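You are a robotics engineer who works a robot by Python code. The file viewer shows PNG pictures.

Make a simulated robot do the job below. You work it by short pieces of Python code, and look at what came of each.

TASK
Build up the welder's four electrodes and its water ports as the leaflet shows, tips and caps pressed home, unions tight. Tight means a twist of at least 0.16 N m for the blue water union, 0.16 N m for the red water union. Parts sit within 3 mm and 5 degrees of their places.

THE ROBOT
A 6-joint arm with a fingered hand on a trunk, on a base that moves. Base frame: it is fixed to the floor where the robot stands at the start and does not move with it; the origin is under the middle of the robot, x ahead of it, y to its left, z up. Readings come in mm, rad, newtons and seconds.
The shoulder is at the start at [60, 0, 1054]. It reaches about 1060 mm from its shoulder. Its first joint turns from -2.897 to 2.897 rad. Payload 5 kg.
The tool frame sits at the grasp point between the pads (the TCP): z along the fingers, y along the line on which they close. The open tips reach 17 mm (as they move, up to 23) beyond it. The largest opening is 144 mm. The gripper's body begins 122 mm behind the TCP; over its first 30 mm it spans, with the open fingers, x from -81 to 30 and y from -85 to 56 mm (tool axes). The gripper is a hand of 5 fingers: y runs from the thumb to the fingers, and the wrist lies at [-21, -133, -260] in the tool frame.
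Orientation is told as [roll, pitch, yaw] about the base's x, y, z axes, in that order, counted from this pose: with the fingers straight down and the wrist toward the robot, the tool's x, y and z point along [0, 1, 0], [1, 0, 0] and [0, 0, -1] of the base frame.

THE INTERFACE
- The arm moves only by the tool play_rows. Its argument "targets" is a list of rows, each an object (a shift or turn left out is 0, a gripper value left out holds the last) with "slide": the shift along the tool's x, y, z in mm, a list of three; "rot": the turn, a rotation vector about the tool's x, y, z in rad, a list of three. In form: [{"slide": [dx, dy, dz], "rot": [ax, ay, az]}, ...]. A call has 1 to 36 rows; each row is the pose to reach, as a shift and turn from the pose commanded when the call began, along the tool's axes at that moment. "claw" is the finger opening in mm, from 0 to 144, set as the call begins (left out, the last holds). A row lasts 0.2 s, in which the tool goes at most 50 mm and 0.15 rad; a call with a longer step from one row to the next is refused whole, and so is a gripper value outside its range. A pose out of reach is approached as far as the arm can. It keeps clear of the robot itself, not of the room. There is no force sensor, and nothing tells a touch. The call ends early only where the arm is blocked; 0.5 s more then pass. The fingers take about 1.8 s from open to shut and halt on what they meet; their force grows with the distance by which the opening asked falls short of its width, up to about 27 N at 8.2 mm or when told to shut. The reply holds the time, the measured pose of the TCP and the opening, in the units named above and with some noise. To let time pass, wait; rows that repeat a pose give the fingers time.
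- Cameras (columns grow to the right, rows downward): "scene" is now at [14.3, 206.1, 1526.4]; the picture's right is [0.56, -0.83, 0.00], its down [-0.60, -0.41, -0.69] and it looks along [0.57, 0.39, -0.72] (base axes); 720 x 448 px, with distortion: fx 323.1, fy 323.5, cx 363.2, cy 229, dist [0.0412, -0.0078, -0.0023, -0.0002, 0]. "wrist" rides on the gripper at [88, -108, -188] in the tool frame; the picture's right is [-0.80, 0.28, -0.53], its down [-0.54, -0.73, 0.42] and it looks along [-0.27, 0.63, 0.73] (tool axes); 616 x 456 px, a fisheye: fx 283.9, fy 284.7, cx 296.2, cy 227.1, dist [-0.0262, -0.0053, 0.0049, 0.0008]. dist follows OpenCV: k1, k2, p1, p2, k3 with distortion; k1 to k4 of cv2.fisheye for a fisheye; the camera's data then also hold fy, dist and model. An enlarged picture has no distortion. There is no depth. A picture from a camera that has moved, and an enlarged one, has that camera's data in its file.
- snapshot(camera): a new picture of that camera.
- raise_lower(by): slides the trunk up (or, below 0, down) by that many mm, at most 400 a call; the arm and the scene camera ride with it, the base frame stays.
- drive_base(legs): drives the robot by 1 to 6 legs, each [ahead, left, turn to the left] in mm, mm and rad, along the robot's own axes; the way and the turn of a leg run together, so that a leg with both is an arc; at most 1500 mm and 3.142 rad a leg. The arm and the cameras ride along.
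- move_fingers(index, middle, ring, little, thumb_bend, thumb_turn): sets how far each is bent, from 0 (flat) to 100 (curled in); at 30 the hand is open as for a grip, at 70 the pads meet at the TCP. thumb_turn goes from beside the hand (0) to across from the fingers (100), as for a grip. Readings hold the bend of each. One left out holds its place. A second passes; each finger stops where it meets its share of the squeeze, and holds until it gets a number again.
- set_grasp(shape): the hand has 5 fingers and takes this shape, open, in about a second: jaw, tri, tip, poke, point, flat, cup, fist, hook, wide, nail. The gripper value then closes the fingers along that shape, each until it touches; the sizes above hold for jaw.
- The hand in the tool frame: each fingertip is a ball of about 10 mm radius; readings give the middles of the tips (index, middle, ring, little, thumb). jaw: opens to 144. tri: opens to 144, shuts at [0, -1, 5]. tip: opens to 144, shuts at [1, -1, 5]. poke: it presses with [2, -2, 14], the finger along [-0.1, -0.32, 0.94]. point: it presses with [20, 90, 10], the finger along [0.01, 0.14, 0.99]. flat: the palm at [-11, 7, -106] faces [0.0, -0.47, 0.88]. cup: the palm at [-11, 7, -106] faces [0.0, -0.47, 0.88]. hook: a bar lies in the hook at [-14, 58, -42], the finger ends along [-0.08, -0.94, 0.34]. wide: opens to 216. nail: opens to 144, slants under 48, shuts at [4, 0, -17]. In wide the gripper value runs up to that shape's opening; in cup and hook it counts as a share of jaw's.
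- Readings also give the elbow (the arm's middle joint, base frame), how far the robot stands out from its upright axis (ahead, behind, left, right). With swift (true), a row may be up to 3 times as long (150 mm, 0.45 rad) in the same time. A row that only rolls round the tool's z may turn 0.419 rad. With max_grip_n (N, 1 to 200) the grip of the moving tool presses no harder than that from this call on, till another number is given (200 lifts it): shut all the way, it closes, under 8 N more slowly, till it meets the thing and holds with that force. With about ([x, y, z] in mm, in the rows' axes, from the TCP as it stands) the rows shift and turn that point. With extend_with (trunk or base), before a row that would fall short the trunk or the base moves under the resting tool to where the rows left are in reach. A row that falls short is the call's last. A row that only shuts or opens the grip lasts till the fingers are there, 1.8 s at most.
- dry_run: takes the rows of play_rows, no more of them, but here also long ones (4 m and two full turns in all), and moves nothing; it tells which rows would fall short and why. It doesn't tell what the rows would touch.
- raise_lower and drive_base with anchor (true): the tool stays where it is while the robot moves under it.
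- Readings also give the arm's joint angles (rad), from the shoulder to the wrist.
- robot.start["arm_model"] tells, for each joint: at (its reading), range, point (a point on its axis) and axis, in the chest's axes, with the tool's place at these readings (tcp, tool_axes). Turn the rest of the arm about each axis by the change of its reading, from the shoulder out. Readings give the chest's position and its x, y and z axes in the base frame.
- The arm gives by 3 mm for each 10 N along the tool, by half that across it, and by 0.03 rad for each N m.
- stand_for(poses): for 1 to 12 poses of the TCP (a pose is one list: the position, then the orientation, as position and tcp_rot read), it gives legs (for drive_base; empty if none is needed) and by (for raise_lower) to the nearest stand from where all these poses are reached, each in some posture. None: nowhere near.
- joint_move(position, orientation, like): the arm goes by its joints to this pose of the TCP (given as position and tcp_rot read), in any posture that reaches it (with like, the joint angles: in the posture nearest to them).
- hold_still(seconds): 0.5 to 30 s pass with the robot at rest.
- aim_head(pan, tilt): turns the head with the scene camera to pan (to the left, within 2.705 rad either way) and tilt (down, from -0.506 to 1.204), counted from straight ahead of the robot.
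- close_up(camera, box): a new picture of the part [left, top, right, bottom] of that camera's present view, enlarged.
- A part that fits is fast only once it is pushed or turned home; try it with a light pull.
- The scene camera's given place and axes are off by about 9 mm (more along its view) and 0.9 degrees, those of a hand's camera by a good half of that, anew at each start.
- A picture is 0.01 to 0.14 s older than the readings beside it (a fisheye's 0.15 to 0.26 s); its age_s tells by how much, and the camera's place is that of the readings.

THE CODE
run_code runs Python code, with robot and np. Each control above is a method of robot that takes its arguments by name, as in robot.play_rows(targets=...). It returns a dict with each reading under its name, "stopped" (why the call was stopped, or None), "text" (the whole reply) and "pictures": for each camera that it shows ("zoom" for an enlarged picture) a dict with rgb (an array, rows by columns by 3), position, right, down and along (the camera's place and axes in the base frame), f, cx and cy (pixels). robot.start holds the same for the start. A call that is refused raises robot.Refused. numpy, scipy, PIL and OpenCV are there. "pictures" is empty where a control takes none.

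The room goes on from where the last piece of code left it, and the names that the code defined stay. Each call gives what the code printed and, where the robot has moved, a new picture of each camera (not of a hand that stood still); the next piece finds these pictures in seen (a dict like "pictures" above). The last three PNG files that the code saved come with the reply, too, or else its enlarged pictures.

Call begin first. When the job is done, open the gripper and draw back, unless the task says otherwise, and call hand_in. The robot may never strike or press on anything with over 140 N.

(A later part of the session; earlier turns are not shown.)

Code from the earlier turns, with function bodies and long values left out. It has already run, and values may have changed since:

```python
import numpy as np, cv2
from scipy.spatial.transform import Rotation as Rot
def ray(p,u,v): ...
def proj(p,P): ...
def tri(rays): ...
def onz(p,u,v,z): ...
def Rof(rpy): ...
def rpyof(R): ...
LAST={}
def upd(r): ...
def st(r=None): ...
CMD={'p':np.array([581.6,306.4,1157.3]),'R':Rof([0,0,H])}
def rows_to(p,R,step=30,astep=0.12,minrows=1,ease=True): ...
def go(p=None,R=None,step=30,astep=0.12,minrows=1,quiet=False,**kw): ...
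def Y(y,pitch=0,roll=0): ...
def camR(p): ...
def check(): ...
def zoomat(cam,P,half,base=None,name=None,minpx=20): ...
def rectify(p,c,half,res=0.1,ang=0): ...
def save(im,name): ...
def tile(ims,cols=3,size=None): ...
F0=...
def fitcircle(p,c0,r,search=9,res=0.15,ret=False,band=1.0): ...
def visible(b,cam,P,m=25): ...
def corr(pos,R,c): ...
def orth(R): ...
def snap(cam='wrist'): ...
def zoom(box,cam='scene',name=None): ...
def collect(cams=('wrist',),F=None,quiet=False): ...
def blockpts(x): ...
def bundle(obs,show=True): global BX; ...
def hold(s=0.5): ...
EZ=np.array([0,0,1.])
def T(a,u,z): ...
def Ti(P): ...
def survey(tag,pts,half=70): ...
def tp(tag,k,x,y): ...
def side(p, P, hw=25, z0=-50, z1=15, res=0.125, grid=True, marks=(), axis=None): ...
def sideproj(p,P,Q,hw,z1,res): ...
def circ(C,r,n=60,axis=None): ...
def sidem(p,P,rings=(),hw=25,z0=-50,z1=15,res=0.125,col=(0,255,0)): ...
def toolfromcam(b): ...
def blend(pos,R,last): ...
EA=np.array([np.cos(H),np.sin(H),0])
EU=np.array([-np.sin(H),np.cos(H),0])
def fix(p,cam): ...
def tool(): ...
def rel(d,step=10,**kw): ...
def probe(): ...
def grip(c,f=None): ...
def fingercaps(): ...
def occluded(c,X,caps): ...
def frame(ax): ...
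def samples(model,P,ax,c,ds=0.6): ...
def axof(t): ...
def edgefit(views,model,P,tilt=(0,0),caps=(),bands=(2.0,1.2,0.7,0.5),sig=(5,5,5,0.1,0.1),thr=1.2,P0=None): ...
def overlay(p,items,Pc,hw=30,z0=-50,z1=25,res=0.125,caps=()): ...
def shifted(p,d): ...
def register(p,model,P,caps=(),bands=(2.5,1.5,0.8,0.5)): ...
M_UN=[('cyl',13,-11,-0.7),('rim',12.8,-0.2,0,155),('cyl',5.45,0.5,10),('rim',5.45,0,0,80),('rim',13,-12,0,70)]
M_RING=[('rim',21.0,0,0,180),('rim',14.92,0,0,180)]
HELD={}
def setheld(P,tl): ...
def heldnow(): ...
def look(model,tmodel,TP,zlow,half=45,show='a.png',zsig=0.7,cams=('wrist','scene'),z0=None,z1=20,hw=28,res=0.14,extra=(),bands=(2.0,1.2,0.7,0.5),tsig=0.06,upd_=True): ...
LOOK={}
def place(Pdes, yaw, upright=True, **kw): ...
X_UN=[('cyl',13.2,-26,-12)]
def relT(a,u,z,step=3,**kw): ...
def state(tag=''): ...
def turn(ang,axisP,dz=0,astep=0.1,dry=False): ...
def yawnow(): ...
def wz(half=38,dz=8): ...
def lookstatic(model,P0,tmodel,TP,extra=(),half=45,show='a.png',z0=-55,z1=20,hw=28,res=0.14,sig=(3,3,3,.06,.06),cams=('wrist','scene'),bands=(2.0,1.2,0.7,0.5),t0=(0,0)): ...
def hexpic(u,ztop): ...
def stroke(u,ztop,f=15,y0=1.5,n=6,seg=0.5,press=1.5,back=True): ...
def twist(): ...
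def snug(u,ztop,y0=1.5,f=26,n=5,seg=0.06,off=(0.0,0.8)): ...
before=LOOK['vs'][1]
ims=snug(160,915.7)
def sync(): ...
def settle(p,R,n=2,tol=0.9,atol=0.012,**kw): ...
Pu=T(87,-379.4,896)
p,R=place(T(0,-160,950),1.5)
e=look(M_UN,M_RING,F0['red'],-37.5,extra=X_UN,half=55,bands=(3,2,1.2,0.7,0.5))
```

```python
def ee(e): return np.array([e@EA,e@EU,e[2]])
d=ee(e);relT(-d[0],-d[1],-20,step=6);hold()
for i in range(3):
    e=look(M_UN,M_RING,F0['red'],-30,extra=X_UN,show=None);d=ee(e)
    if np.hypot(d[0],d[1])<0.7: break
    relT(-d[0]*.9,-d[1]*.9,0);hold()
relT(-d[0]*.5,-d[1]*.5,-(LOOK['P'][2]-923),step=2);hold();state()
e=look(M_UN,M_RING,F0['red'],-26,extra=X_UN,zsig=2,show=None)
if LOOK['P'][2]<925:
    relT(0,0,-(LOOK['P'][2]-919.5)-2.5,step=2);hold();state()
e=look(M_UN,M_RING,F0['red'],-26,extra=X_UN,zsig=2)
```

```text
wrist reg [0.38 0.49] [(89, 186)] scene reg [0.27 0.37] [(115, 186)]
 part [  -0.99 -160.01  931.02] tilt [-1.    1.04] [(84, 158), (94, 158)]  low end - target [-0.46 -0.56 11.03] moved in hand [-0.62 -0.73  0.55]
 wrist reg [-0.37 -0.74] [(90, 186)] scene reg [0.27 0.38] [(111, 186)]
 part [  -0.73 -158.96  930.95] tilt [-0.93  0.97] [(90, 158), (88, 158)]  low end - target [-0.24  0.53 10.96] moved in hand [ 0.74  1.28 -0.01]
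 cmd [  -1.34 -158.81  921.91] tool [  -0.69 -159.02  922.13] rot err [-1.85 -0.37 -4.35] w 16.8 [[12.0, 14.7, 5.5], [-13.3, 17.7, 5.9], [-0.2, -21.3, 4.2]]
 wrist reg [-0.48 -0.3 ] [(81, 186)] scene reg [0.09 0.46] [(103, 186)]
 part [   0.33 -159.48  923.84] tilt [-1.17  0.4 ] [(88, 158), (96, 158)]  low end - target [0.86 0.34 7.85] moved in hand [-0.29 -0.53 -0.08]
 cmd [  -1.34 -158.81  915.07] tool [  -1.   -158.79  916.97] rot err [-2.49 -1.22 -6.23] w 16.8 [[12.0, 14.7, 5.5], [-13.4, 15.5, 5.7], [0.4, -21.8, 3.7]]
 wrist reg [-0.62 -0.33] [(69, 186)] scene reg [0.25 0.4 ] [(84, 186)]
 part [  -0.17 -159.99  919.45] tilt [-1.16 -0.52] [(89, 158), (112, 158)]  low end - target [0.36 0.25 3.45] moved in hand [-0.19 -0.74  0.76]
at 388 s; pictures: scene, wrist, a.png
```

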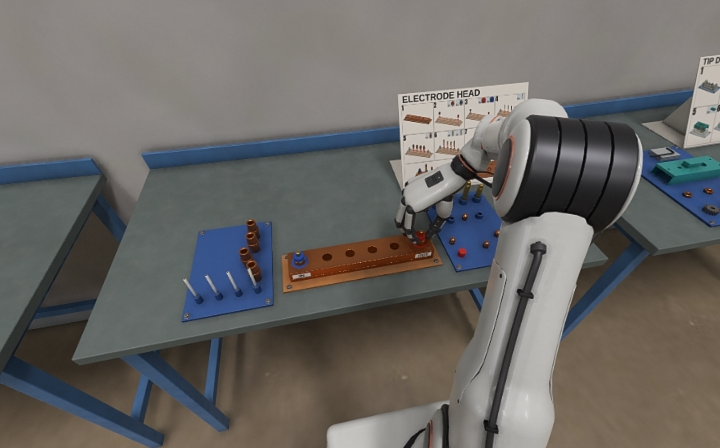

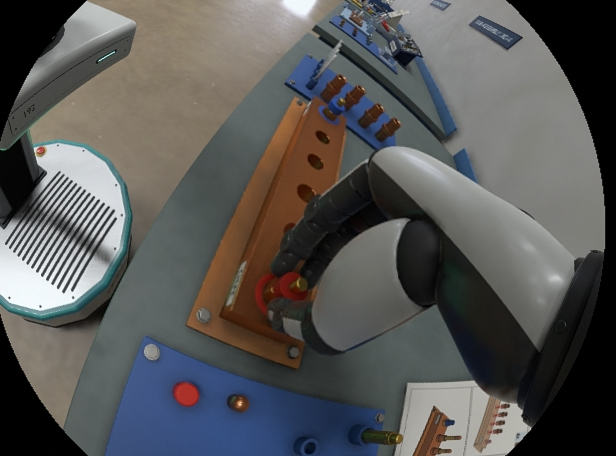

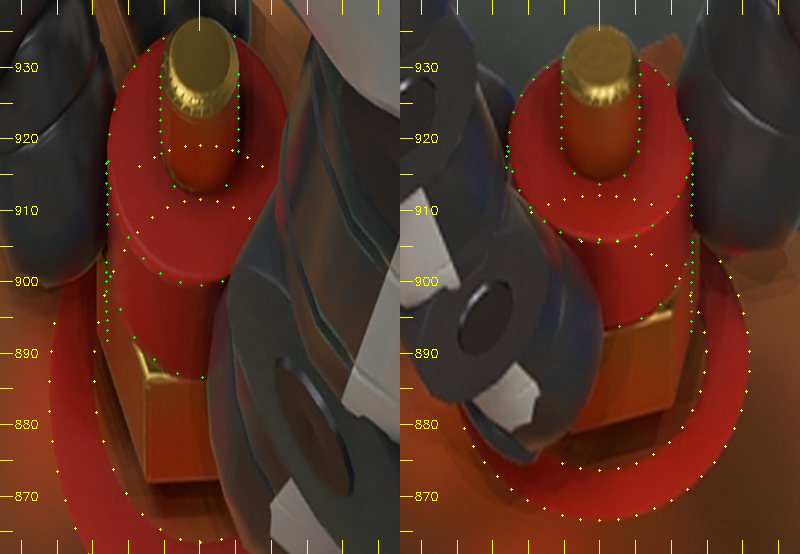

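```python
AX=T(-0.3,-159.7,0)
print(turn(-3.0,AX,dry=True))
for i in range(3):
    turn(-1.0,AX,-0.25);hold();state(round(yawnow(),2))
relT(0,0,2.5,step=2);grip(40);relT(0,0,3);turn(3.0,AX,0,astep=0.14);hold()
P,_=lookstatic(M_UN,T(0,-160,918.8),M_RING,F0['red'],X_UN,show=None)
allims=[]
for k in range(3):
    ims=stroke(-160,P[2],n=3,seg=1.0);allims+=ims
    P,_=lookstatic(M_UN,T(0,-160,P[2]-0.6),M_RING,F0['red'],X_UN,show='b.png' if k==2 else None)
save(tile(allims,4),'a.png')
```

```text
every row is in reach
fingertips at the last pose, as now bent (base frame): [[645.0, 299.0, 910.0], [621.0, 292.0, 910.0], [593.0, 308.0, 1008.0], [576.0, 304.0, 1015.0], [623.0, 332.0, 911.0]]
0.5 cmd [  -0.11 -158.34  914.82] tool [   0.36 -158.54  918.02] rot err [ 2.15 -1.97 -1.7 ] w 16.6 [[12.0, 14.7, 5.5], [-12.8, 17.1, 4.7], [0.4, -21.8, 3.7]]
-0.5 cmd [   0.95 -159.13  914.57] tool [   2.08 -158.53  917.54] rot err [-2.39 -5.25  0.99] w 17.0 [[12.0, 14.7, 5.5], [-12.8, 17.1, 4.7], [-0.3, -20.8, 4.1]]
-1.5 cmd [   0.86 -160.44  914.32] tool [   2.12 -159.38  916.74] rot err [-4.98 -5.69 -1.31] w 17.0 [[13.5, 14.6, 5.5], [-12.9, 16.8, 5.4], [-0.3, -20.8, 4.1]]
 grip 39.6 [59.0, 59.0, 95.0, 96.0, 58.0, 100.0] [[13.2, 29.9, 6.1], [-13.1, 29.8, 6.1], [1.4, -31.9, 3.9]] None
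 wrist reg [-0.12 -0.48] [(75, 186)] scene reg [0.21 0.39] [(101, 186)] 
 part [  -0.19 -160.02  918.92] tilt [-0.63 -0.31] [(139, 158), (116, 158)]
 settled 1 [  -1.52 -160.83  919.76] err [ 0.17 -0.05 -1.34] [ 2.51 -1.81  0.69] w 39.6
 grip 15.5 [67.0, 65.0, 100.0, 100.0, 65.0, 100.0] [[12.6, 15.6, 5.6], [-13.0, 17.8, 5.7], [-0.4, -21.2, 3.1]] None
  yaw 0.5 dz 0.2 twist err mrad -4.2 w 15.4
  yaw -0.5 dz 0.3 twist err mrad 0.2 w 15.0
  yaw -1.5 dz -0.7 twist err mrad -5.1 w 16.2
 grip 40.9 [59.0, 59.0, 95.0, 96.0, 58.0, 100.0] [[11.9, 29.8, 5.5], [-12.5, 29.4, 5.4], [-0.1, -30.9, 3.9]] None
 wrist reg [ 0.37 -0.68] [(83, 186)] scene reg [0.03 0.49] [(92, 186)] 
 part [  -0.22 -160.09  918.34] tilt [-0.71  0.05] [(144, 158), (128, 158)]
 settled 1 [  -1.14 -161.59  916.44] err [-0.36  0.63  1.41] [ 1.21 -2.18  4.43] w 40.9
 grip 15.2 [66.0, 66.0, 100.0, 100.0, 64.0, 100.0] [[13.4, 14.9, 6.5], [-13.0, 18.3, 5.0], [-0.1, -20.4, 3.5]] None
  yaw 0.5 dz 1.0 twist err mrad -1.9 w 14.4
  yaw -0.5 dz 1.1 twist err mrad 2.7 w 13.9
  yaw -1.5 dz 0.6 twist err mrad 1.4 w 14.3
 grip 40.3 [59.0, 59.0, 95.0, 96.0, 59.0, 100.0] [[12.0, 30.3, 6.4], [-12.7, 31.0, 5.0], [0.3, -31.8, 3.4]] None
 wrist reg [ 1.04 -0.4 ] [(83, 186)] scene reg [0.04 0.53] [(91, 186)] 
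 part [  -0.26 -160.11  917.76] tilt [-0.44  0.11] [(136, 158), (115, 158)]
 settled 1 [  -2.22 -160.25  918.57] err [ 0.97 -0.47 -1.32] [ 5.02 -1.11 -0.6 ] w 40.3
 grip 15.9 [67.0, 65.0, 99.0, 100.0, 65.0, 100.0] [[11.8, 13.9, 5.6], [-12.0, 19.1, 4.9], [0.4, -20.8, 3.7]] None
  yaw 0.5 dz 1.4 twist err mrad -5.9 w 16.5
  yaw -0.5 dz 1.3 twist err mrad 2.6 w 15.8
  yaw -1.5 dz 0.9 twist err mrad -4.6 w 15.1
 grip 39.9 [58.0, 59.0, 95.0, 96.0, 59.0, 100.0] [[13.6, 29.7, 5.8], [-11.7, 31.6, 5.4], [0.3, -30.4, 4.2]] None
 wrist reg [ 0.68 -0.76] [(77, 186)] scene reg [0.26 0.43] [(91, 186)] 
 part [  -0.26 -160.07  917.12] tilt [-0.54 -0.05] [(141, 158), (115, 158)]
at 474 s; pictures: scene, wrist, b.png, a.png
```

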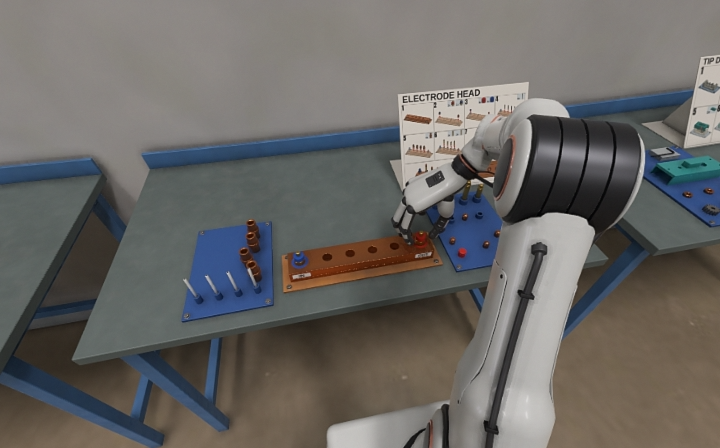

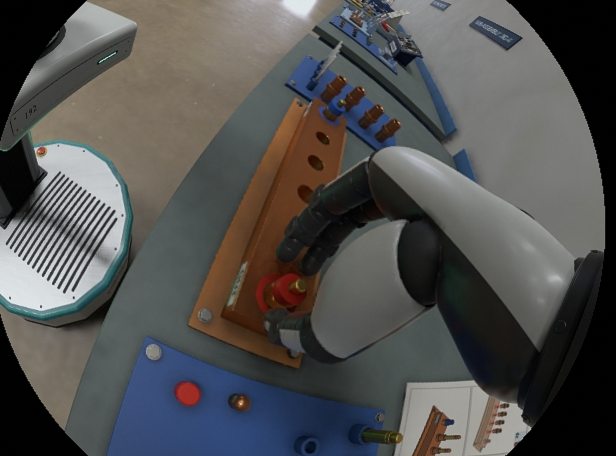

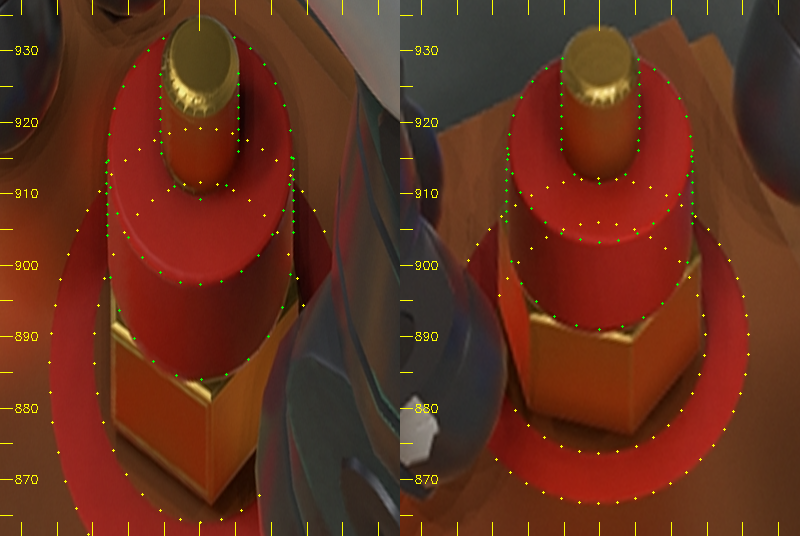

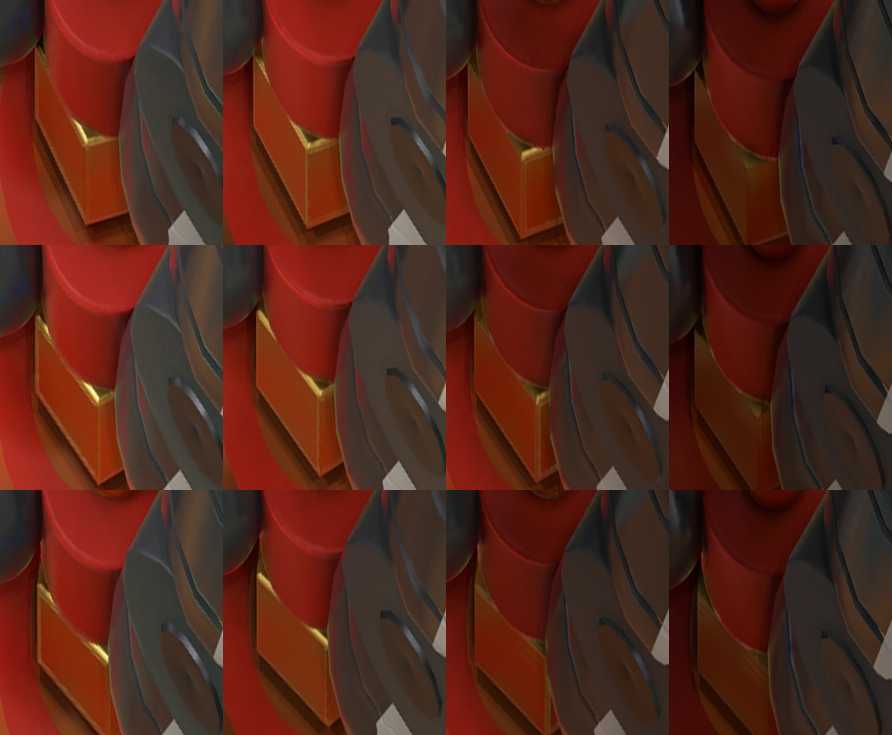

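```python
allims=[]
for k in range(2):
    ims=stroke(-160,P[2],n=4,seg=0.75,press=1.0);allims+=ims
    P,_=lookstatic(M_UN,T(0,-160,P[2]-0.6),M_RING,F0['red'],X_UN,show=None)
save(tile(allims,5),'a.png')
```

```text
settled 1 [  -0.34 -160.39  916.36] err [-0.9  -0.71  0.27] [-1.28  0.03 -3.06] w 40.0
 grip 19.1 [66.0, 66.0, 100.0, 100.0, 64.0, 100.0] [[12.3, 17.1, 6.1], [-11.6, 18.4, 5.1], [-0.5, -20.3, 3.7]] None
  yaw 0.75 dz 1.3 twist err mrad -2.1 w 18.7
  yaw 0.0 dz 1.4 twist err mrad -3.9 w 15.9
  yaw -0.75 dz 1.8 twist err mrad -3.3 w 15.9
  yaw -1.5 dz 1.3 twist err mrad 1.5 w 16.6
 grip 40.1 [59.0, 59.0, 95.0, 96.0, 59.0, 100.0] [[12.4, 30.0, 5.8], [-12.4, 30.8, 6.2], [-0.1, -31.8, 3.6]] None
 wrist reg [0.3  0.47] [(91, 186)] scene reg [0.05 0.47] [(96, 186)] 
 part [  -0.21 -160.05  916.48] tilt [-0.81 -0.23] [(145, 158), (127, 158)]
 settled 1 [  -0.58 -160.65  915.93] err [-0.71 -0.41  0.06] [-0.22  1.9   4.35] w 40.1
 grip 17.9 [67.0, 65.0, 100.0, 100.0, 64.0, 100.0] [[13.1, 14.2, 5.2], [-13.3, 20.1, 6.4], [0.2, -20.6, 4.0]] None
  yaw 0.75 dz 0.8 twist err mrad -2.0 w 17.1
  yaw 0.0 dz 0.9 twist err mrad -3.2 w 17.2
  yaw -0.75 dz 1.2 twist err mrad 4.1 w 17.1
  yaw -1.5 dz 2.3 twist err mrad 4.1 w 15.2
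 grip 39.6 [59.0, 59.0, 95.0, 96.0, 59.0, 100.0] [[12.0, 29.7, 5.5], [-12.7, 29.7, 6.0], [-0.3, -32.2, 5.4]] None
 wrist reg [ 0.27 -1.07] [(85, 186)] scene reg [0.19 0.41] [(93, 186)] 
 part [  -0.21 -160.02  915.83] tilt [-0.62 -0.45] [(148, 158), (134, 158)]
at 523 s; pictures: scene, wrist, a.png
```

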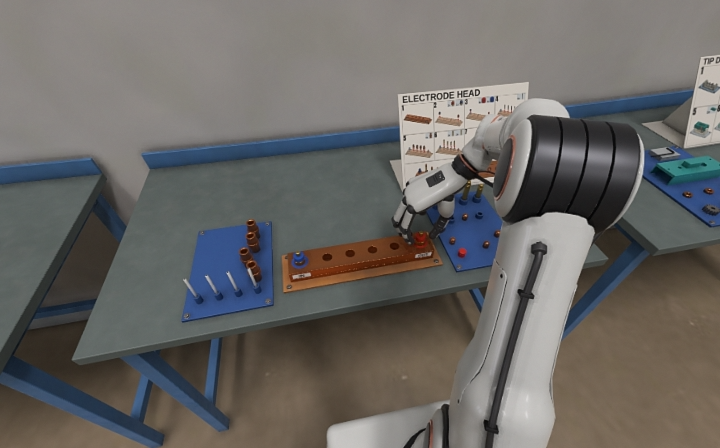

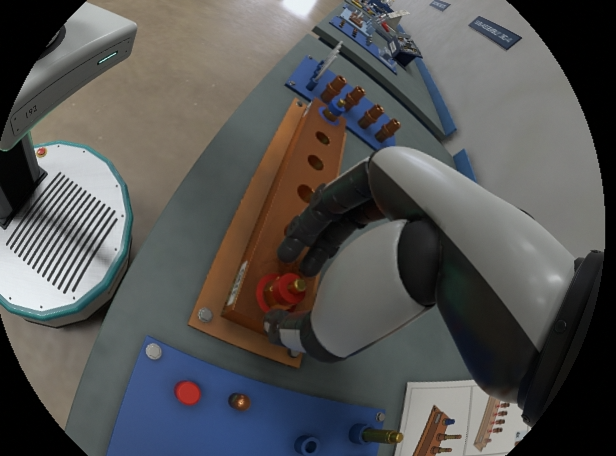

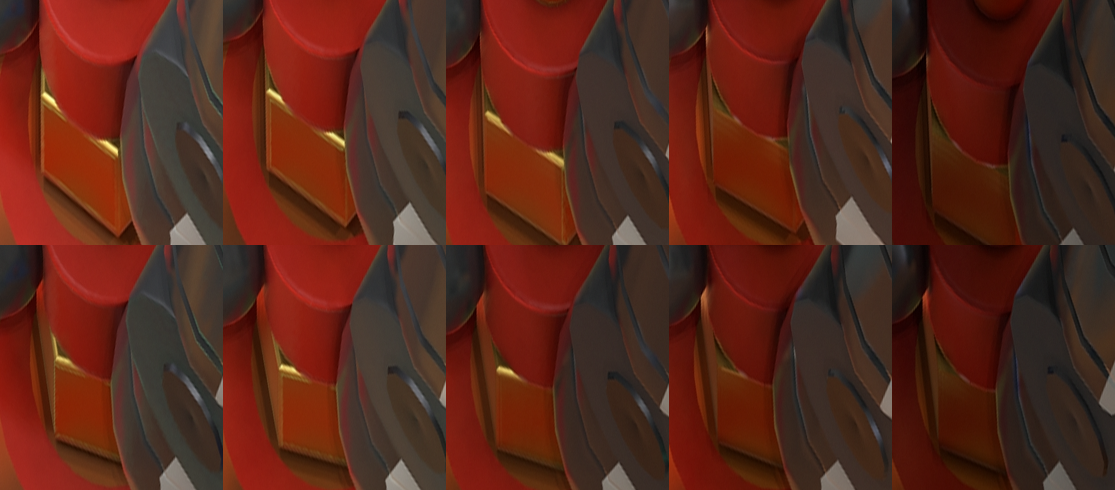

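```python
before=LOOK['vs']
ims=snug(-160,915.8,n=10,seg=0.125,f=25,off=(0.0,0.3))
P,_=lookstatic(M_UN,T(0,-160,915.7),M_RING,F0['red'],X_UN,show=None)
save(tile(ims,6),'a.png')
save(tile([side(v,T(0,-160,915.7),22,-48,0,0.12)[0] for v in (before[1],LOOK['vs'][1])]),'b.png')
```

```text
settled 2 [  -0.11 -160.95  914.9 ] err [-0.05  0.66  0.4 ] [ 5.25 -2.43 -2.76] w 39.6
 grip 16.8 [67.0, 67.0, 100.0, 100.0, 64.0, 100.0] [[12.5, 14.8, 5.0], [-13.0, 15.3, 4.9], [-0.1, -21.2, 4.1]] None
    [[12.5, 14.8, 5.0], [-13.0, 15.3, 4.9], [-0.7, -21.7, 3.5]]
    [[12.5, 14.8, 5.0], [-13.0, 15.3, 4.9], [-0.8, -20.7, 3.8]]
    [[12.5, 14.8, 5.0], [-13.2, 15.8, 4.4], [-1.7, -20.8, 3.2]]
    [[12.5, 14.8, 5.0], [-13.2, 15.8, 4.4], [-1.7, -20.8, 3.2]]
    [[12.4, 14.4, 4.9], [-13.2, 15.8, 4.4], [-1.6, -19.7, 3.9]]
    [[12.4, 14.4, 4.9], [-12.7, 16.6, 6.0], [-1.8, -21.5, 2.8]]
    [[12.4, 14.4, 4.9], [-13.8, 16.2, 5.5], [0.2, -20.2, 3.1]]
    [[12.3, 13.8, 4.8], [-13.2, 17.5, 5.9], [0.2, -20.2, 3.1]]
    [[12.3, 13.8, 4.8], [-12.5, 17.9, 6.4], [-1.1, -19.6, 3.1]]
    [[12.3, 13.8, 4.8], [-11.7, 18.1, 6.3], [-1.1, -19.6, 3.1]]
free [np.float64(-6.8), np.float64(-4.8), np.float64(-0.9), np.float64(0.9), np.float64(-6.8), np.float64(-4.2), np.float64(-0.8), np.float64(0.1), np.float64(-1.2), np.float64(-4.4)] loaded [np.float64(-3.9), np.float64(0.5), np.float64(-4.3), np.float64(-2.1), np.float64(1.4), np.float64(0.9), np.float64(-0.5), np.float64(4.2), np.float64(8.6), np.float64(4.8)] diff [ 2.9  5.3 -3.4 -3.   8.2  5.1  0.3  4.1  9.8  9.2]
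 grip 42.8 [59.0, 59.0, 95.0, 96.0, 58.0, 100.0] [[12.1, 29.5, 4.4], [-12.1, 30.1, 6.3], [0.0, -31.3, 4.5]] None
 wrist reg [-0.56  0.05] [(83, 186)] scene reg [0.18 0.39] [(105, 186)] 
 part [  -0.24 -160.    915.63] tilt [-0.72 -0.31] [(149, 158), (130, 158)]
at 564 s; pictures: scene, wrist, a.png, b.png
```

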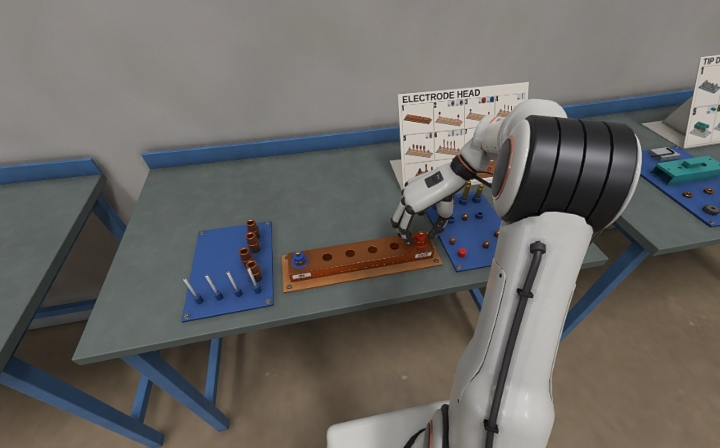

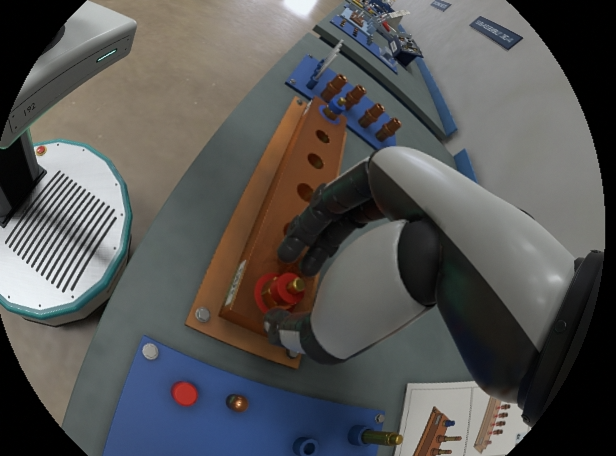

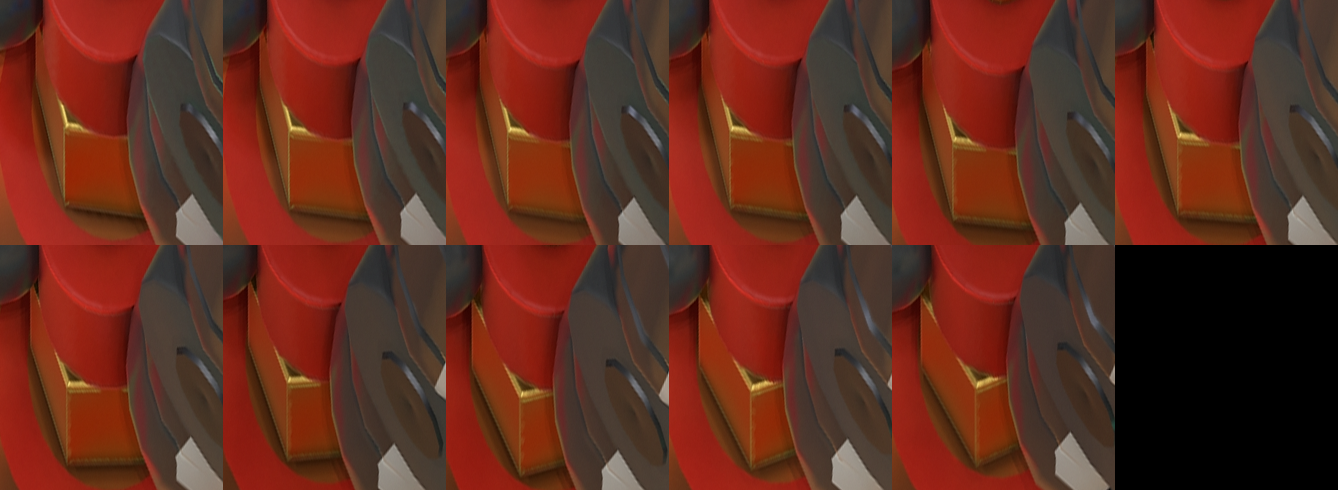

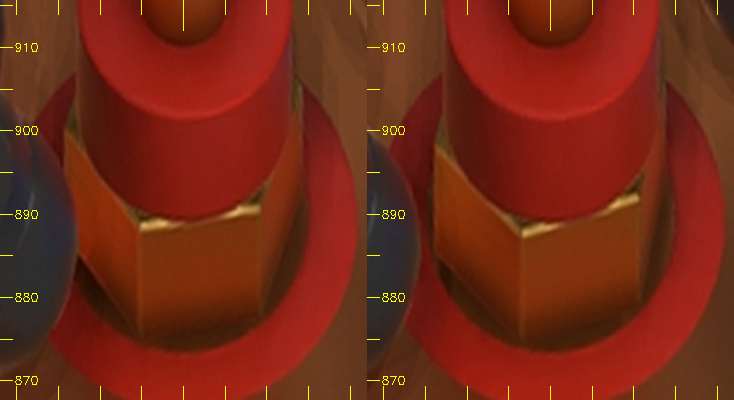

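```python
before=LOOK['vs']
ims=snug(-160,915.7,n=6,seg=0.06,f=26,off=(0.0,0.5))
P,_=lookstatic(M_UN,T(0,-160,915.7),M_RING,F0['red'],X_UN,show=None)
save(tile(ims,7),'a.png')
save(tile([side(v,T(0,-160,915.7),22,-48,0,0.12)[0] for v in (before[1],LOOK['vs'][1])]),'b.png')
```

```text
settled 2 [   0.27 -161.06  915.81] err [-0.41  0.49 -0.61] [0.13 1.64 3.81] w 42.8
 grip 14.2 [67.0, 65.0, 100.0, 100.0, 65.0, 100.0] [[12.5, 14.8, 4.8], [-12.1, 19.1, 6.0], [0.4, -19.8, 4.1]] None
    [[13.4, 13.1, 5.1], [-12.1, 19.1, 6.0], [-1.4, -21.1, 3.9]]
    [[12.8, 13.2, 4.7], [-12.1, 19.1, 6.0], [-1.4, -21.1, 3.9]]
    [[12.8, 13.2, 4.7], [-13.1, 18.5, 5.3], [-1.0, -19.0, 4.2]]
    [[12.8, 13.2, 4.7], [-12.3, 19.1, 6.0], [0.9, -19.3, 4.1]]
    [[12.9, 12.4, 4.9], [-10.9, 20.4, 5.4], [1.5, -18.8, 3.6]]
    [[12.9, 12.4, 4.9], [-13.4, 19.9, 5.6], [-0.2, -18.0, 4.3]]
free [np.float64(0.4), np.float64(1.7), np.float64(1.5), np.float64(1.4), np.float64(-5.4), np.float64(-3.4)] loaded [np.float64(0.1), np.float64(5.2), np.float64(5.4), np.float64(4.9), np.float64(6.3), np.float64(6.0)] diff [-0.3  3.5  3.9  3.5 11.7  9.4]
 grip 40.2 [59.0, 59.0, 95.0, 96.0, 59.0, 100.0] [[12.1, 30.3, 5.7], [-11.8, 29.5, 5.4], [0.6, -31.6, 3.5]] None
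 wrist reg [-0.04 -0.43] [(85, 186)] scene reg [0.18 0.42] [(95, 186)] 
 part [  -0.2  -160.05  915.64] tilt [-0.68 -0.18] [(138, 158), (130, 158)]
at 588 s; pictures: scene, wrist, a.png, b.png
```

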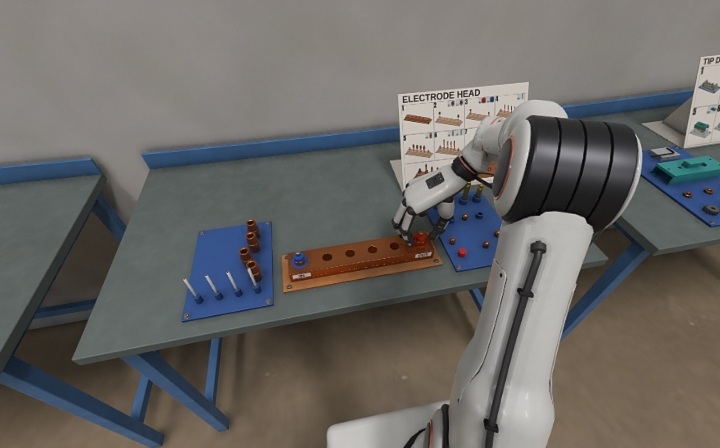

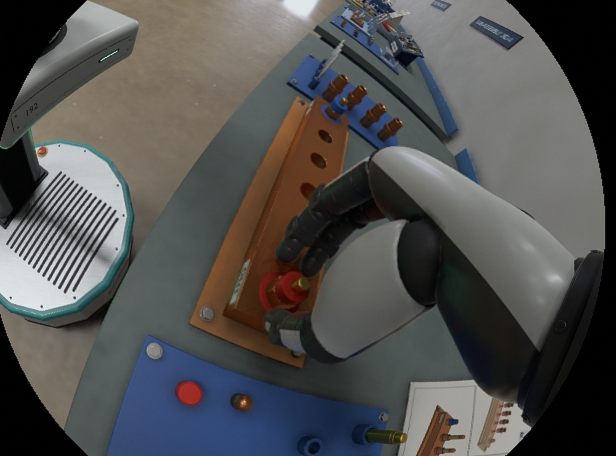

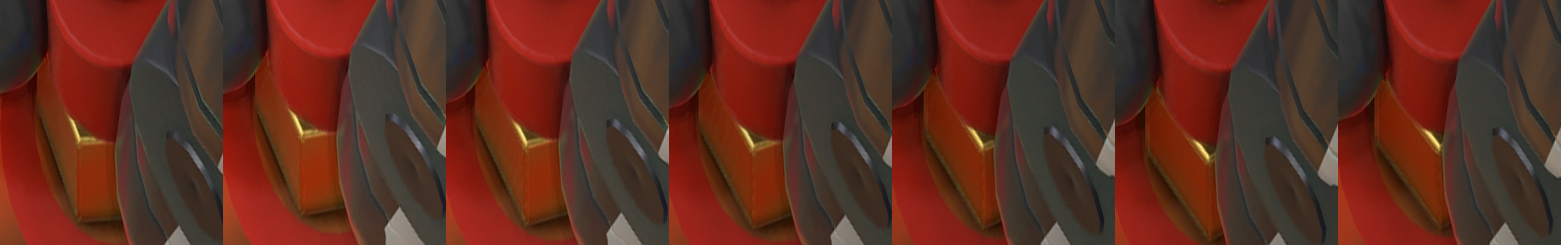

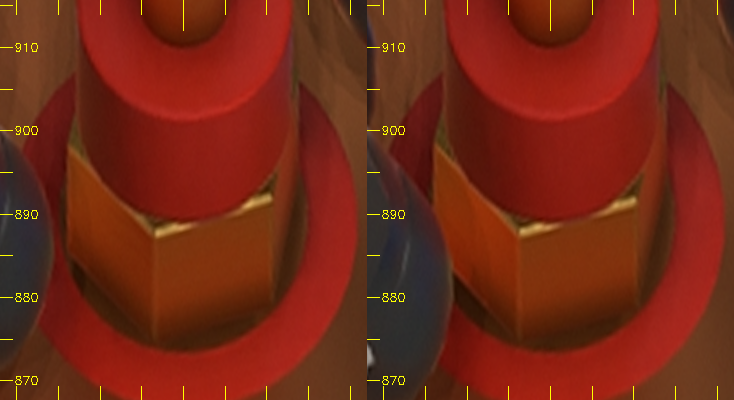

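```python
M_CAP=[('cyl',10,-17.5,-2.2),('rim',10,-18,0,80),('rim',8.2,0,0,100),('rim',9.7,-1.3,110,180)]
sync();relT(0,0,70,step=20)
R=Y(1.4)
go(T(-52,-398.5,970),R,quiet=True,claw=36)
settle(T(-52,-398.5,915),R,n=0)
P,tl=lookstatic(M_CAP,T(-52.2,-398.5,874),None,None,sig=(3,3,1,.001,.001),show='a.png',z0=-35,z1=20,half=30,res=0.1)
```

```text
settled 0 [ -52.63 -398.32  915.64] err [ 0.66 -0.05 -0.64] [-0.92  1.63 -2.01] w 34.3
 
 part [ -52.59 -399.15  874.18] tilt [-0.  0.] [(66, 112), (74, 112)]
at 593 s; pictures: scene, wrist, a.png
```

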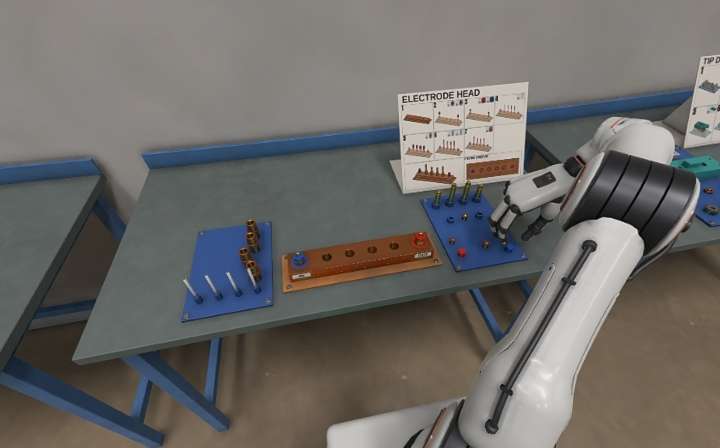

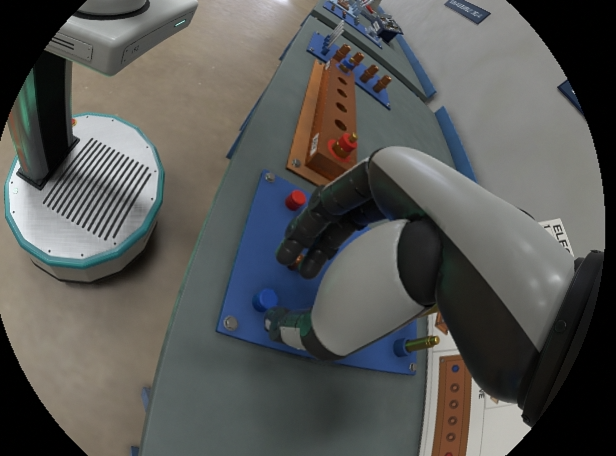

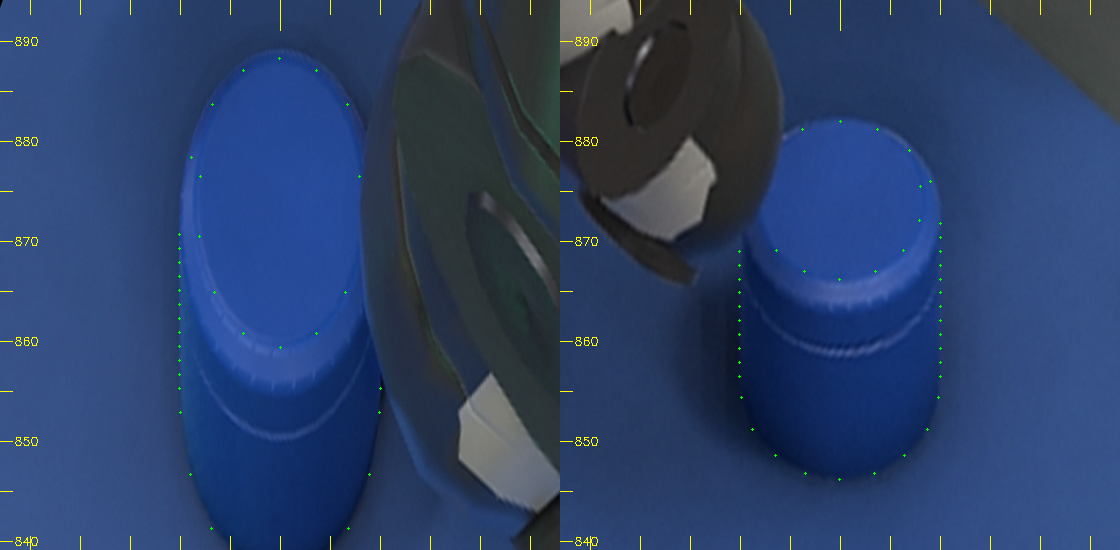

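```python
OBJ={'t1':[5.6,-260.2,8,876],'t2':[87.9,-333,8,876],'t3':[-26.2,-344.9,8,876],'t4':[5.5,-393.3,8,876],'rc':[-40.8,-267.3,10,874],'bc':[-52.5,-399,10,874],
 's1':[157,-270.5,8,921],'s2':[156.5,-315.4,8,941],'s3':[156.8,-360.3,8,941],'s4':[156.5,-405.2,8,921],'cupb':[87.2,-289.2,12,870],'cupr':[87.2,-379.5,12,870],
 'w1':[-45.6,270.3,3,951],'w2':[-46,315,3,951],'w3':[-45.8,359.7,3,951],'w4':[-45.8,404.5,3,951],
 'H1':[-6.3,273.2,15,917],'H2':[41.3,293.8,15,917],'H3':[90.8,277.7,15,917],'H4':[141,279.5,15,917],'bu':[0,160,14,934],'ru':[0,-160,14,934]}
def handpts(shape,w):
    caps=[];y=w/2+10
    def add(pts,rs):
        pts=[np.array(q,float) for q in pts]
        for a,b,r in zip(pts[:-1],pts[1:],rs):
            for s in np.linspace(0,1,8): caps.append(np.r_[a+(b-a)*s,r])
    def fing(x): add([[x,y,5.5],[x,y+12,-8],[x,y+21,-42],[x+2,45,-100]],[10.5,12,12])
    def curl(x,dz): add([[x,42,-95+dz],[x,34,-50+dz],[x,0,-50+dz],[x,-10,-79+dz]],[11,11,11])
    if shape=='tri': fing(12.5);fing(-12.5)
    else: fing(1.5);curl(-13,11)
    curl(-36,0);curl(-56,-10)
    add([[0,-y-1.5,4],[0,-y-14,-20],[0,-y-23,-65],[0,-55,-120]],[11.5,14.5,21])
    return np.array(caps)
def clear(p,R,shape,w,skip=()):
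    h=handpts(shape,w);X=np.array([Ti(p+R@q[:3]) for q in h]);best=(1e9,None)
    for k,(a,u,r,zt) in OBJ.items():
        if k in skip: continue
        d=np.hypot(np.maximum(np.hypot(X[:,0]-a,X[:,1]-u)-r,0),np.maximum(X[:,2]-zt,0))-h[:,3]
        if d.min()<best[0]: best=(round(float(d.min()),1),k)
    return best
def yaws(p,shape,w,skip=(),ys=np.arange(-1.6,1.7,0.2)):
    print(' '.join(f"{y:.1f}:{clear(p,Y(y),shape,w,skip)[0]:.0f}{clear(p,Y(y),shape,w,skip)[1]}" for y in ys))
yaws(T(-52.5,-399,873),'tri',34,['bc']);yaws(T(-40.8,-267.3,873),'tri',34,['rc'])
Pc_=P.copy()
relT(0,0,15,step=15);R=Y(-1.0)
settle(Pc_+[0,0,35],R,n=0)
P2,tl=lookstatic(M_CAP,Pc_,None,None,cams=('wrist',),sig=(3,3,.01,.001,.001),show=None)
Pc_=(Pc_+P2)/2
settle(Pc_+[0,0,-0.8]-R@[-0.5,0,0],R,step=8)
a=wz(35)
grip(0,10)
setheld(Pc_,(0,0));print(HELD)
save(tile([a,wz(35)],2,450),'a.png')
```

```text
-1.6:12t3 -1.4:18t3 -1.2:25t3 -1.0:21t4 -0.8:14t4 -0.6:6t4 -0.4:1t4 -0.2:-1t4 -0.0:1t4 0.2:1t4 0.4:-1t4 0.6:1t4 0.8:0t3 1.0:2t3 1.2:3t3 1.4:0t3 1.6:2t3
-1.6:19t3 -1.4:22t3 -1.2:19t1 -1.0:13t1 -0.8:7t1 -0.6:1t1 -0.4:-6t1 -0.2:-9t1 -0.0:-7t1 0.2:-5t1 0.4:-8t1 0.6:-8t1 0.8:-3t1 1.0:4t1 1.2:10t1 1.4:16t1 1.6:21t3
 settled 0 [ -51.54 -398.74  909.5 ] err [-0.95 -0.62 -0.32] [ 2.92  5.08 -0.17] w 34.3
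 
 part [ -52.01 -400.94  874.18] tilt [0. 0.] [(64, 112)]
 settled 2 [ -50.96 -401.76  875.44] err [-1.31  1.75 -2.06] [3.8  1.17 8.25] w 36.0
 grip 7.4 [69.0, 70.0, 100.0, 100.0, 65.0, 100.0] [[11.6, 11.2, 6.4], [-12.6, 9.2, 5.3], [0.1, -20.8, 4.0]] None
{'p': array([ 0.01, -0.29,  1.12]), 'ax': array([-0., -0., -1.])}
at 605 s; pictures: scene, wrist, a.png
```

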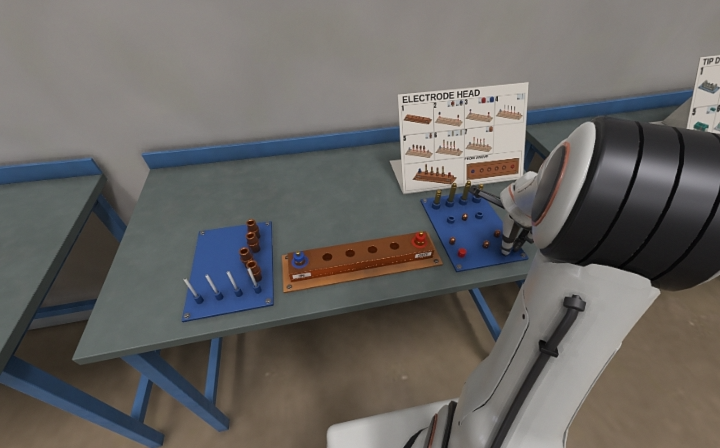

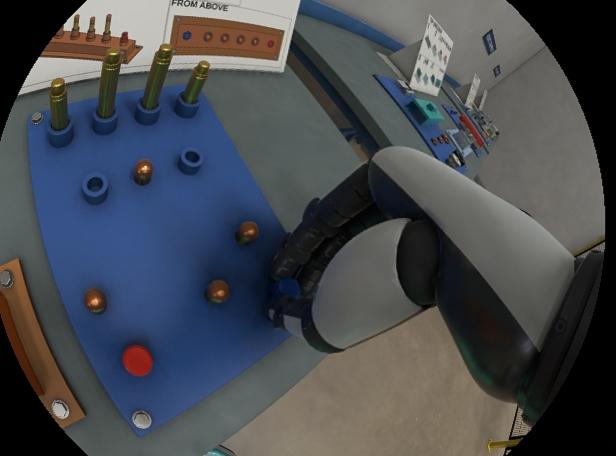

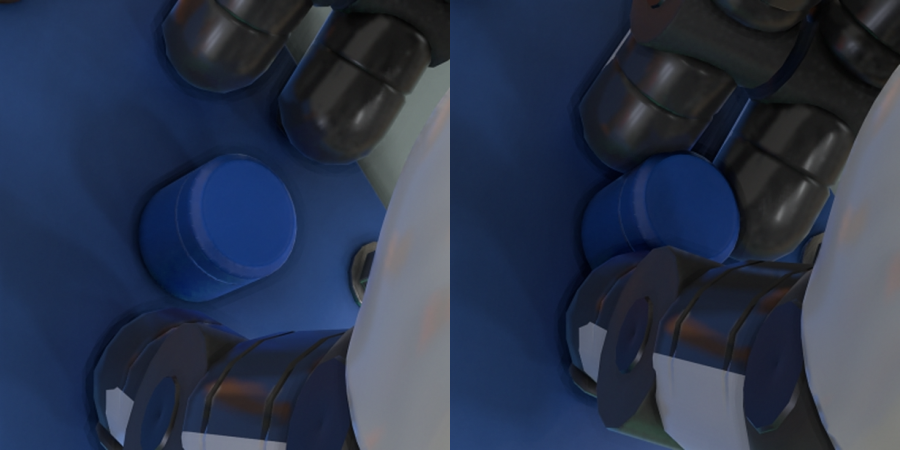

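```python
HELD['p']=np.array([0,-2.5,1.2])
rel([0,0,15],step=5,quiet=True);rel([0,0,100],step=25,quiet=True)
go(T(-10,-100,1000),Y(0.4),quiet=True)
go(T(0,160,990),Y(1.5),quiet=True)
ZU=915.7
p,R=place(T(0,160,ZU+12+18+8),1.5);settle(p,R,n=1)
M_UNT=[('cyl',13,-11,-0.7),('rim',12.8,-0.2,0,155),('cyl',5.45,0.5,10),('rim',13,-12,0,70),('rim',21,-25.7,0,110),('rim',14.92,-25.7,0,60)]
e=look(M_CAP,M_UNT,T(-0.1,160,ZU),-18,half=45,bands=(3,2,1.2,0.7,0.5),res=0.11,hw=25)
```

```text
BIG ERR t: 614.3
position: [561.1, 626.4, 982.0]
tcp_rot: [0.001, -0.001, 1.705]
width: 7.5
shape: tri
bend: [69.0, 70.0, 100.0, 100.0, 65.0, 100.0]
fingertips: [[11.8, 10.7, 6.0], [-12.8, 9.2, 5.1], [-36.9, -6.0, -92.3], [-52.5, -8.0, -99.9], [0.2, -19.2, 4.2]]
joint angles: [-0.147, 0.257, 0.0, 1.765, 0.367, 1.288, -2.063]
elbow: [235.0, 366.2, 1384.7]
joints allow a turn about the tool's z of: [0.873, -0.873]
trunk travel left (down, up): [-463.0, 127.0]
robot x, y, heading: [57.7, 312.0, 0.194]
stands out: [647.0, 319.0, 319.0, 319.0]
chest position: [57.4, 314.0, 1054.2]
chest axes: [[0.9813, 0.1924, -0.001], [-0.1924, 0.9813, -0.0007], [0.0008, 0.0009, 1.0]]
head pan, tilt: [-0.204, 0.796]
 settled 1 [  1.29 162.76 953.38] err [-1.04 -0.48  1.51] [0.82 4.29 1.37] w 6.8
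 wrist reg [0.02 0.01] [(147, 238)] scene reg [ 0.41 -0.48] [(172, 238)]
 part [ -0.46 160.61 953.36] tilt [-1.08  3.14] [(55, 112), (51, 112)]  low end - target [-0.02 -0.38 19.69] moved in hand [-1.58  0.35  1.17]
at 617 s; pictures: scene, wrist, a.png
```

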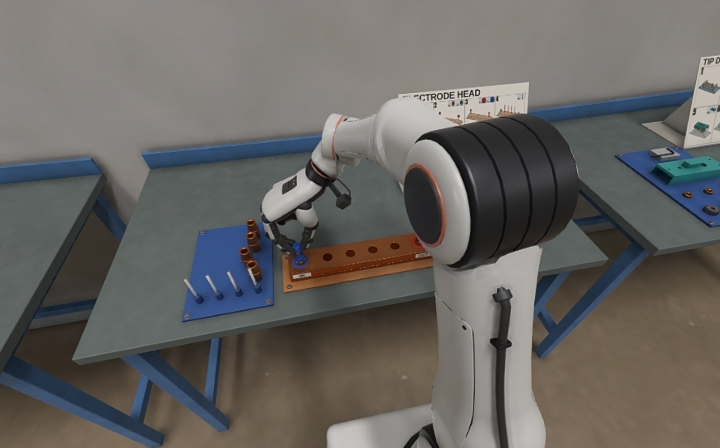

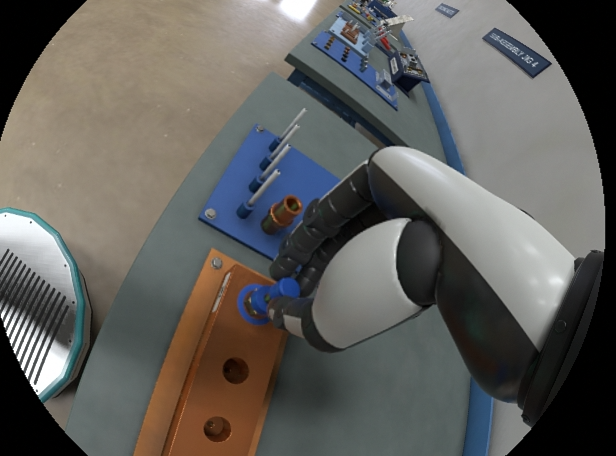

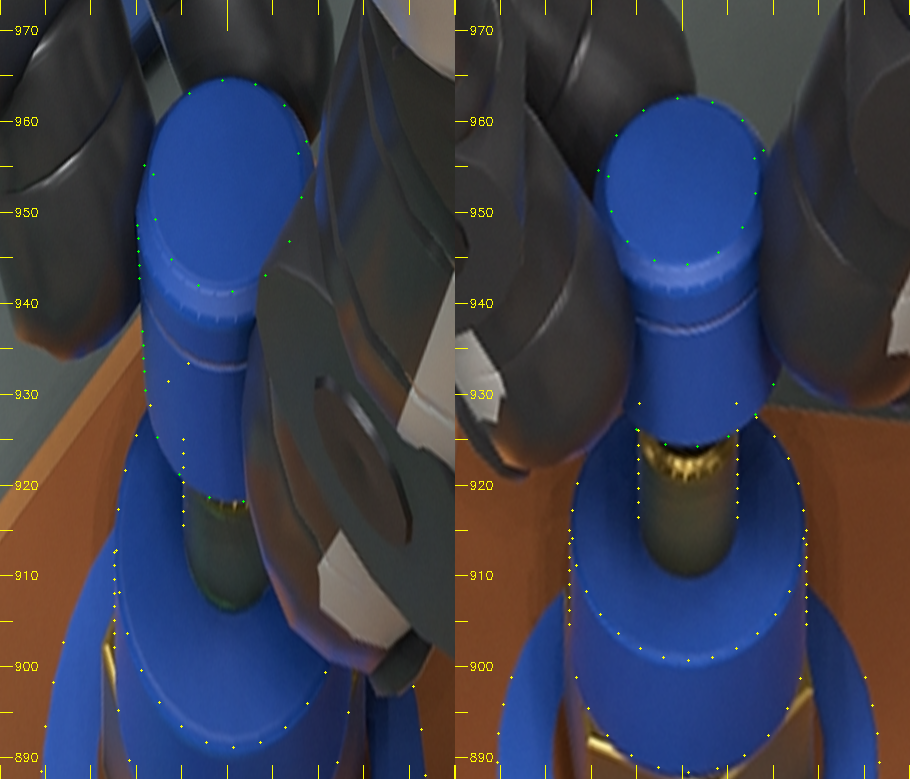

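```python
def level(frac=1.0,bias=(-0.5,0)):
    # turn the hand about the part's low end so that the part stands upright
    t=LOOK['tl']-np.radians(bias);a=axof(t);v=np.cross(a,EZ)*frac;Q=Rot.from_rotvec(v).as_matrix()
    tp_,tR=tool();B=LOOK['B'];d=(B+Q@(tp_-B))-tp_
    return d,Q
def correct(dz=0,g=0.9,lev=0.0,bias=(-0.5,0)):
    d,Q=level(lev,bias) if lev else (np.zeros(3),np.eye(3))
    e=LOOK['e'].copy();e[2]=0
    go(CMD['p']+d-g*e+EZ*dz,Q@CMD['R'],step=4,astep=0.04,quiet=True);hold()
TPc=T(-0.1,160,ZU)
correct(-4.5,lev=1)
for i in range(4):
    e=look(M_CAP,M_UNT,TPc,-18,half=40,res=0.11,hw=25);d=ee(e)
    if np.hypot(d[0],d[1])<0.5: break
    correct(0)
```

```text
wrist reg [-0.08 -0.05] [(145, 238)] scene reg [ 0.49 -0.4 ] [(161, 238)]
 part [  0.2  160.37 950.01] tilt [-0.65  0.63] [(51, 112), (43, 112)]  low end - target [ 0.5   0.17 16.31] moved in hand [ 0.13  0.2  -0.29]
 wrist reg [-1.49  0.04] [(138, 238)] scene reg [ 0.49 -0.51] [(152, 238)]
 part [ -1.42 159.82 949.91] tilt [-2.97 -2.73] [(48, 112), (36, 112)]  low end - target [-0.39  0.68 16.25] moved in hand [ 0.54 -1.26  1.18]
 wrist reg [-1.03  0.5 ] [(148, 238)] scene reg [ 0.47 -0.5 ] [(165, 238)]
 part [ -0.18 160.07 950.06] tilt [-0.73  0.23] [(54, 112), (47, 112)]  low end - target [ 0.15 -0.01 16.36] moved in hand [ 0.11  0.35 -0.46]
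at 620 s; pictures: scene, wrist, a.png
```

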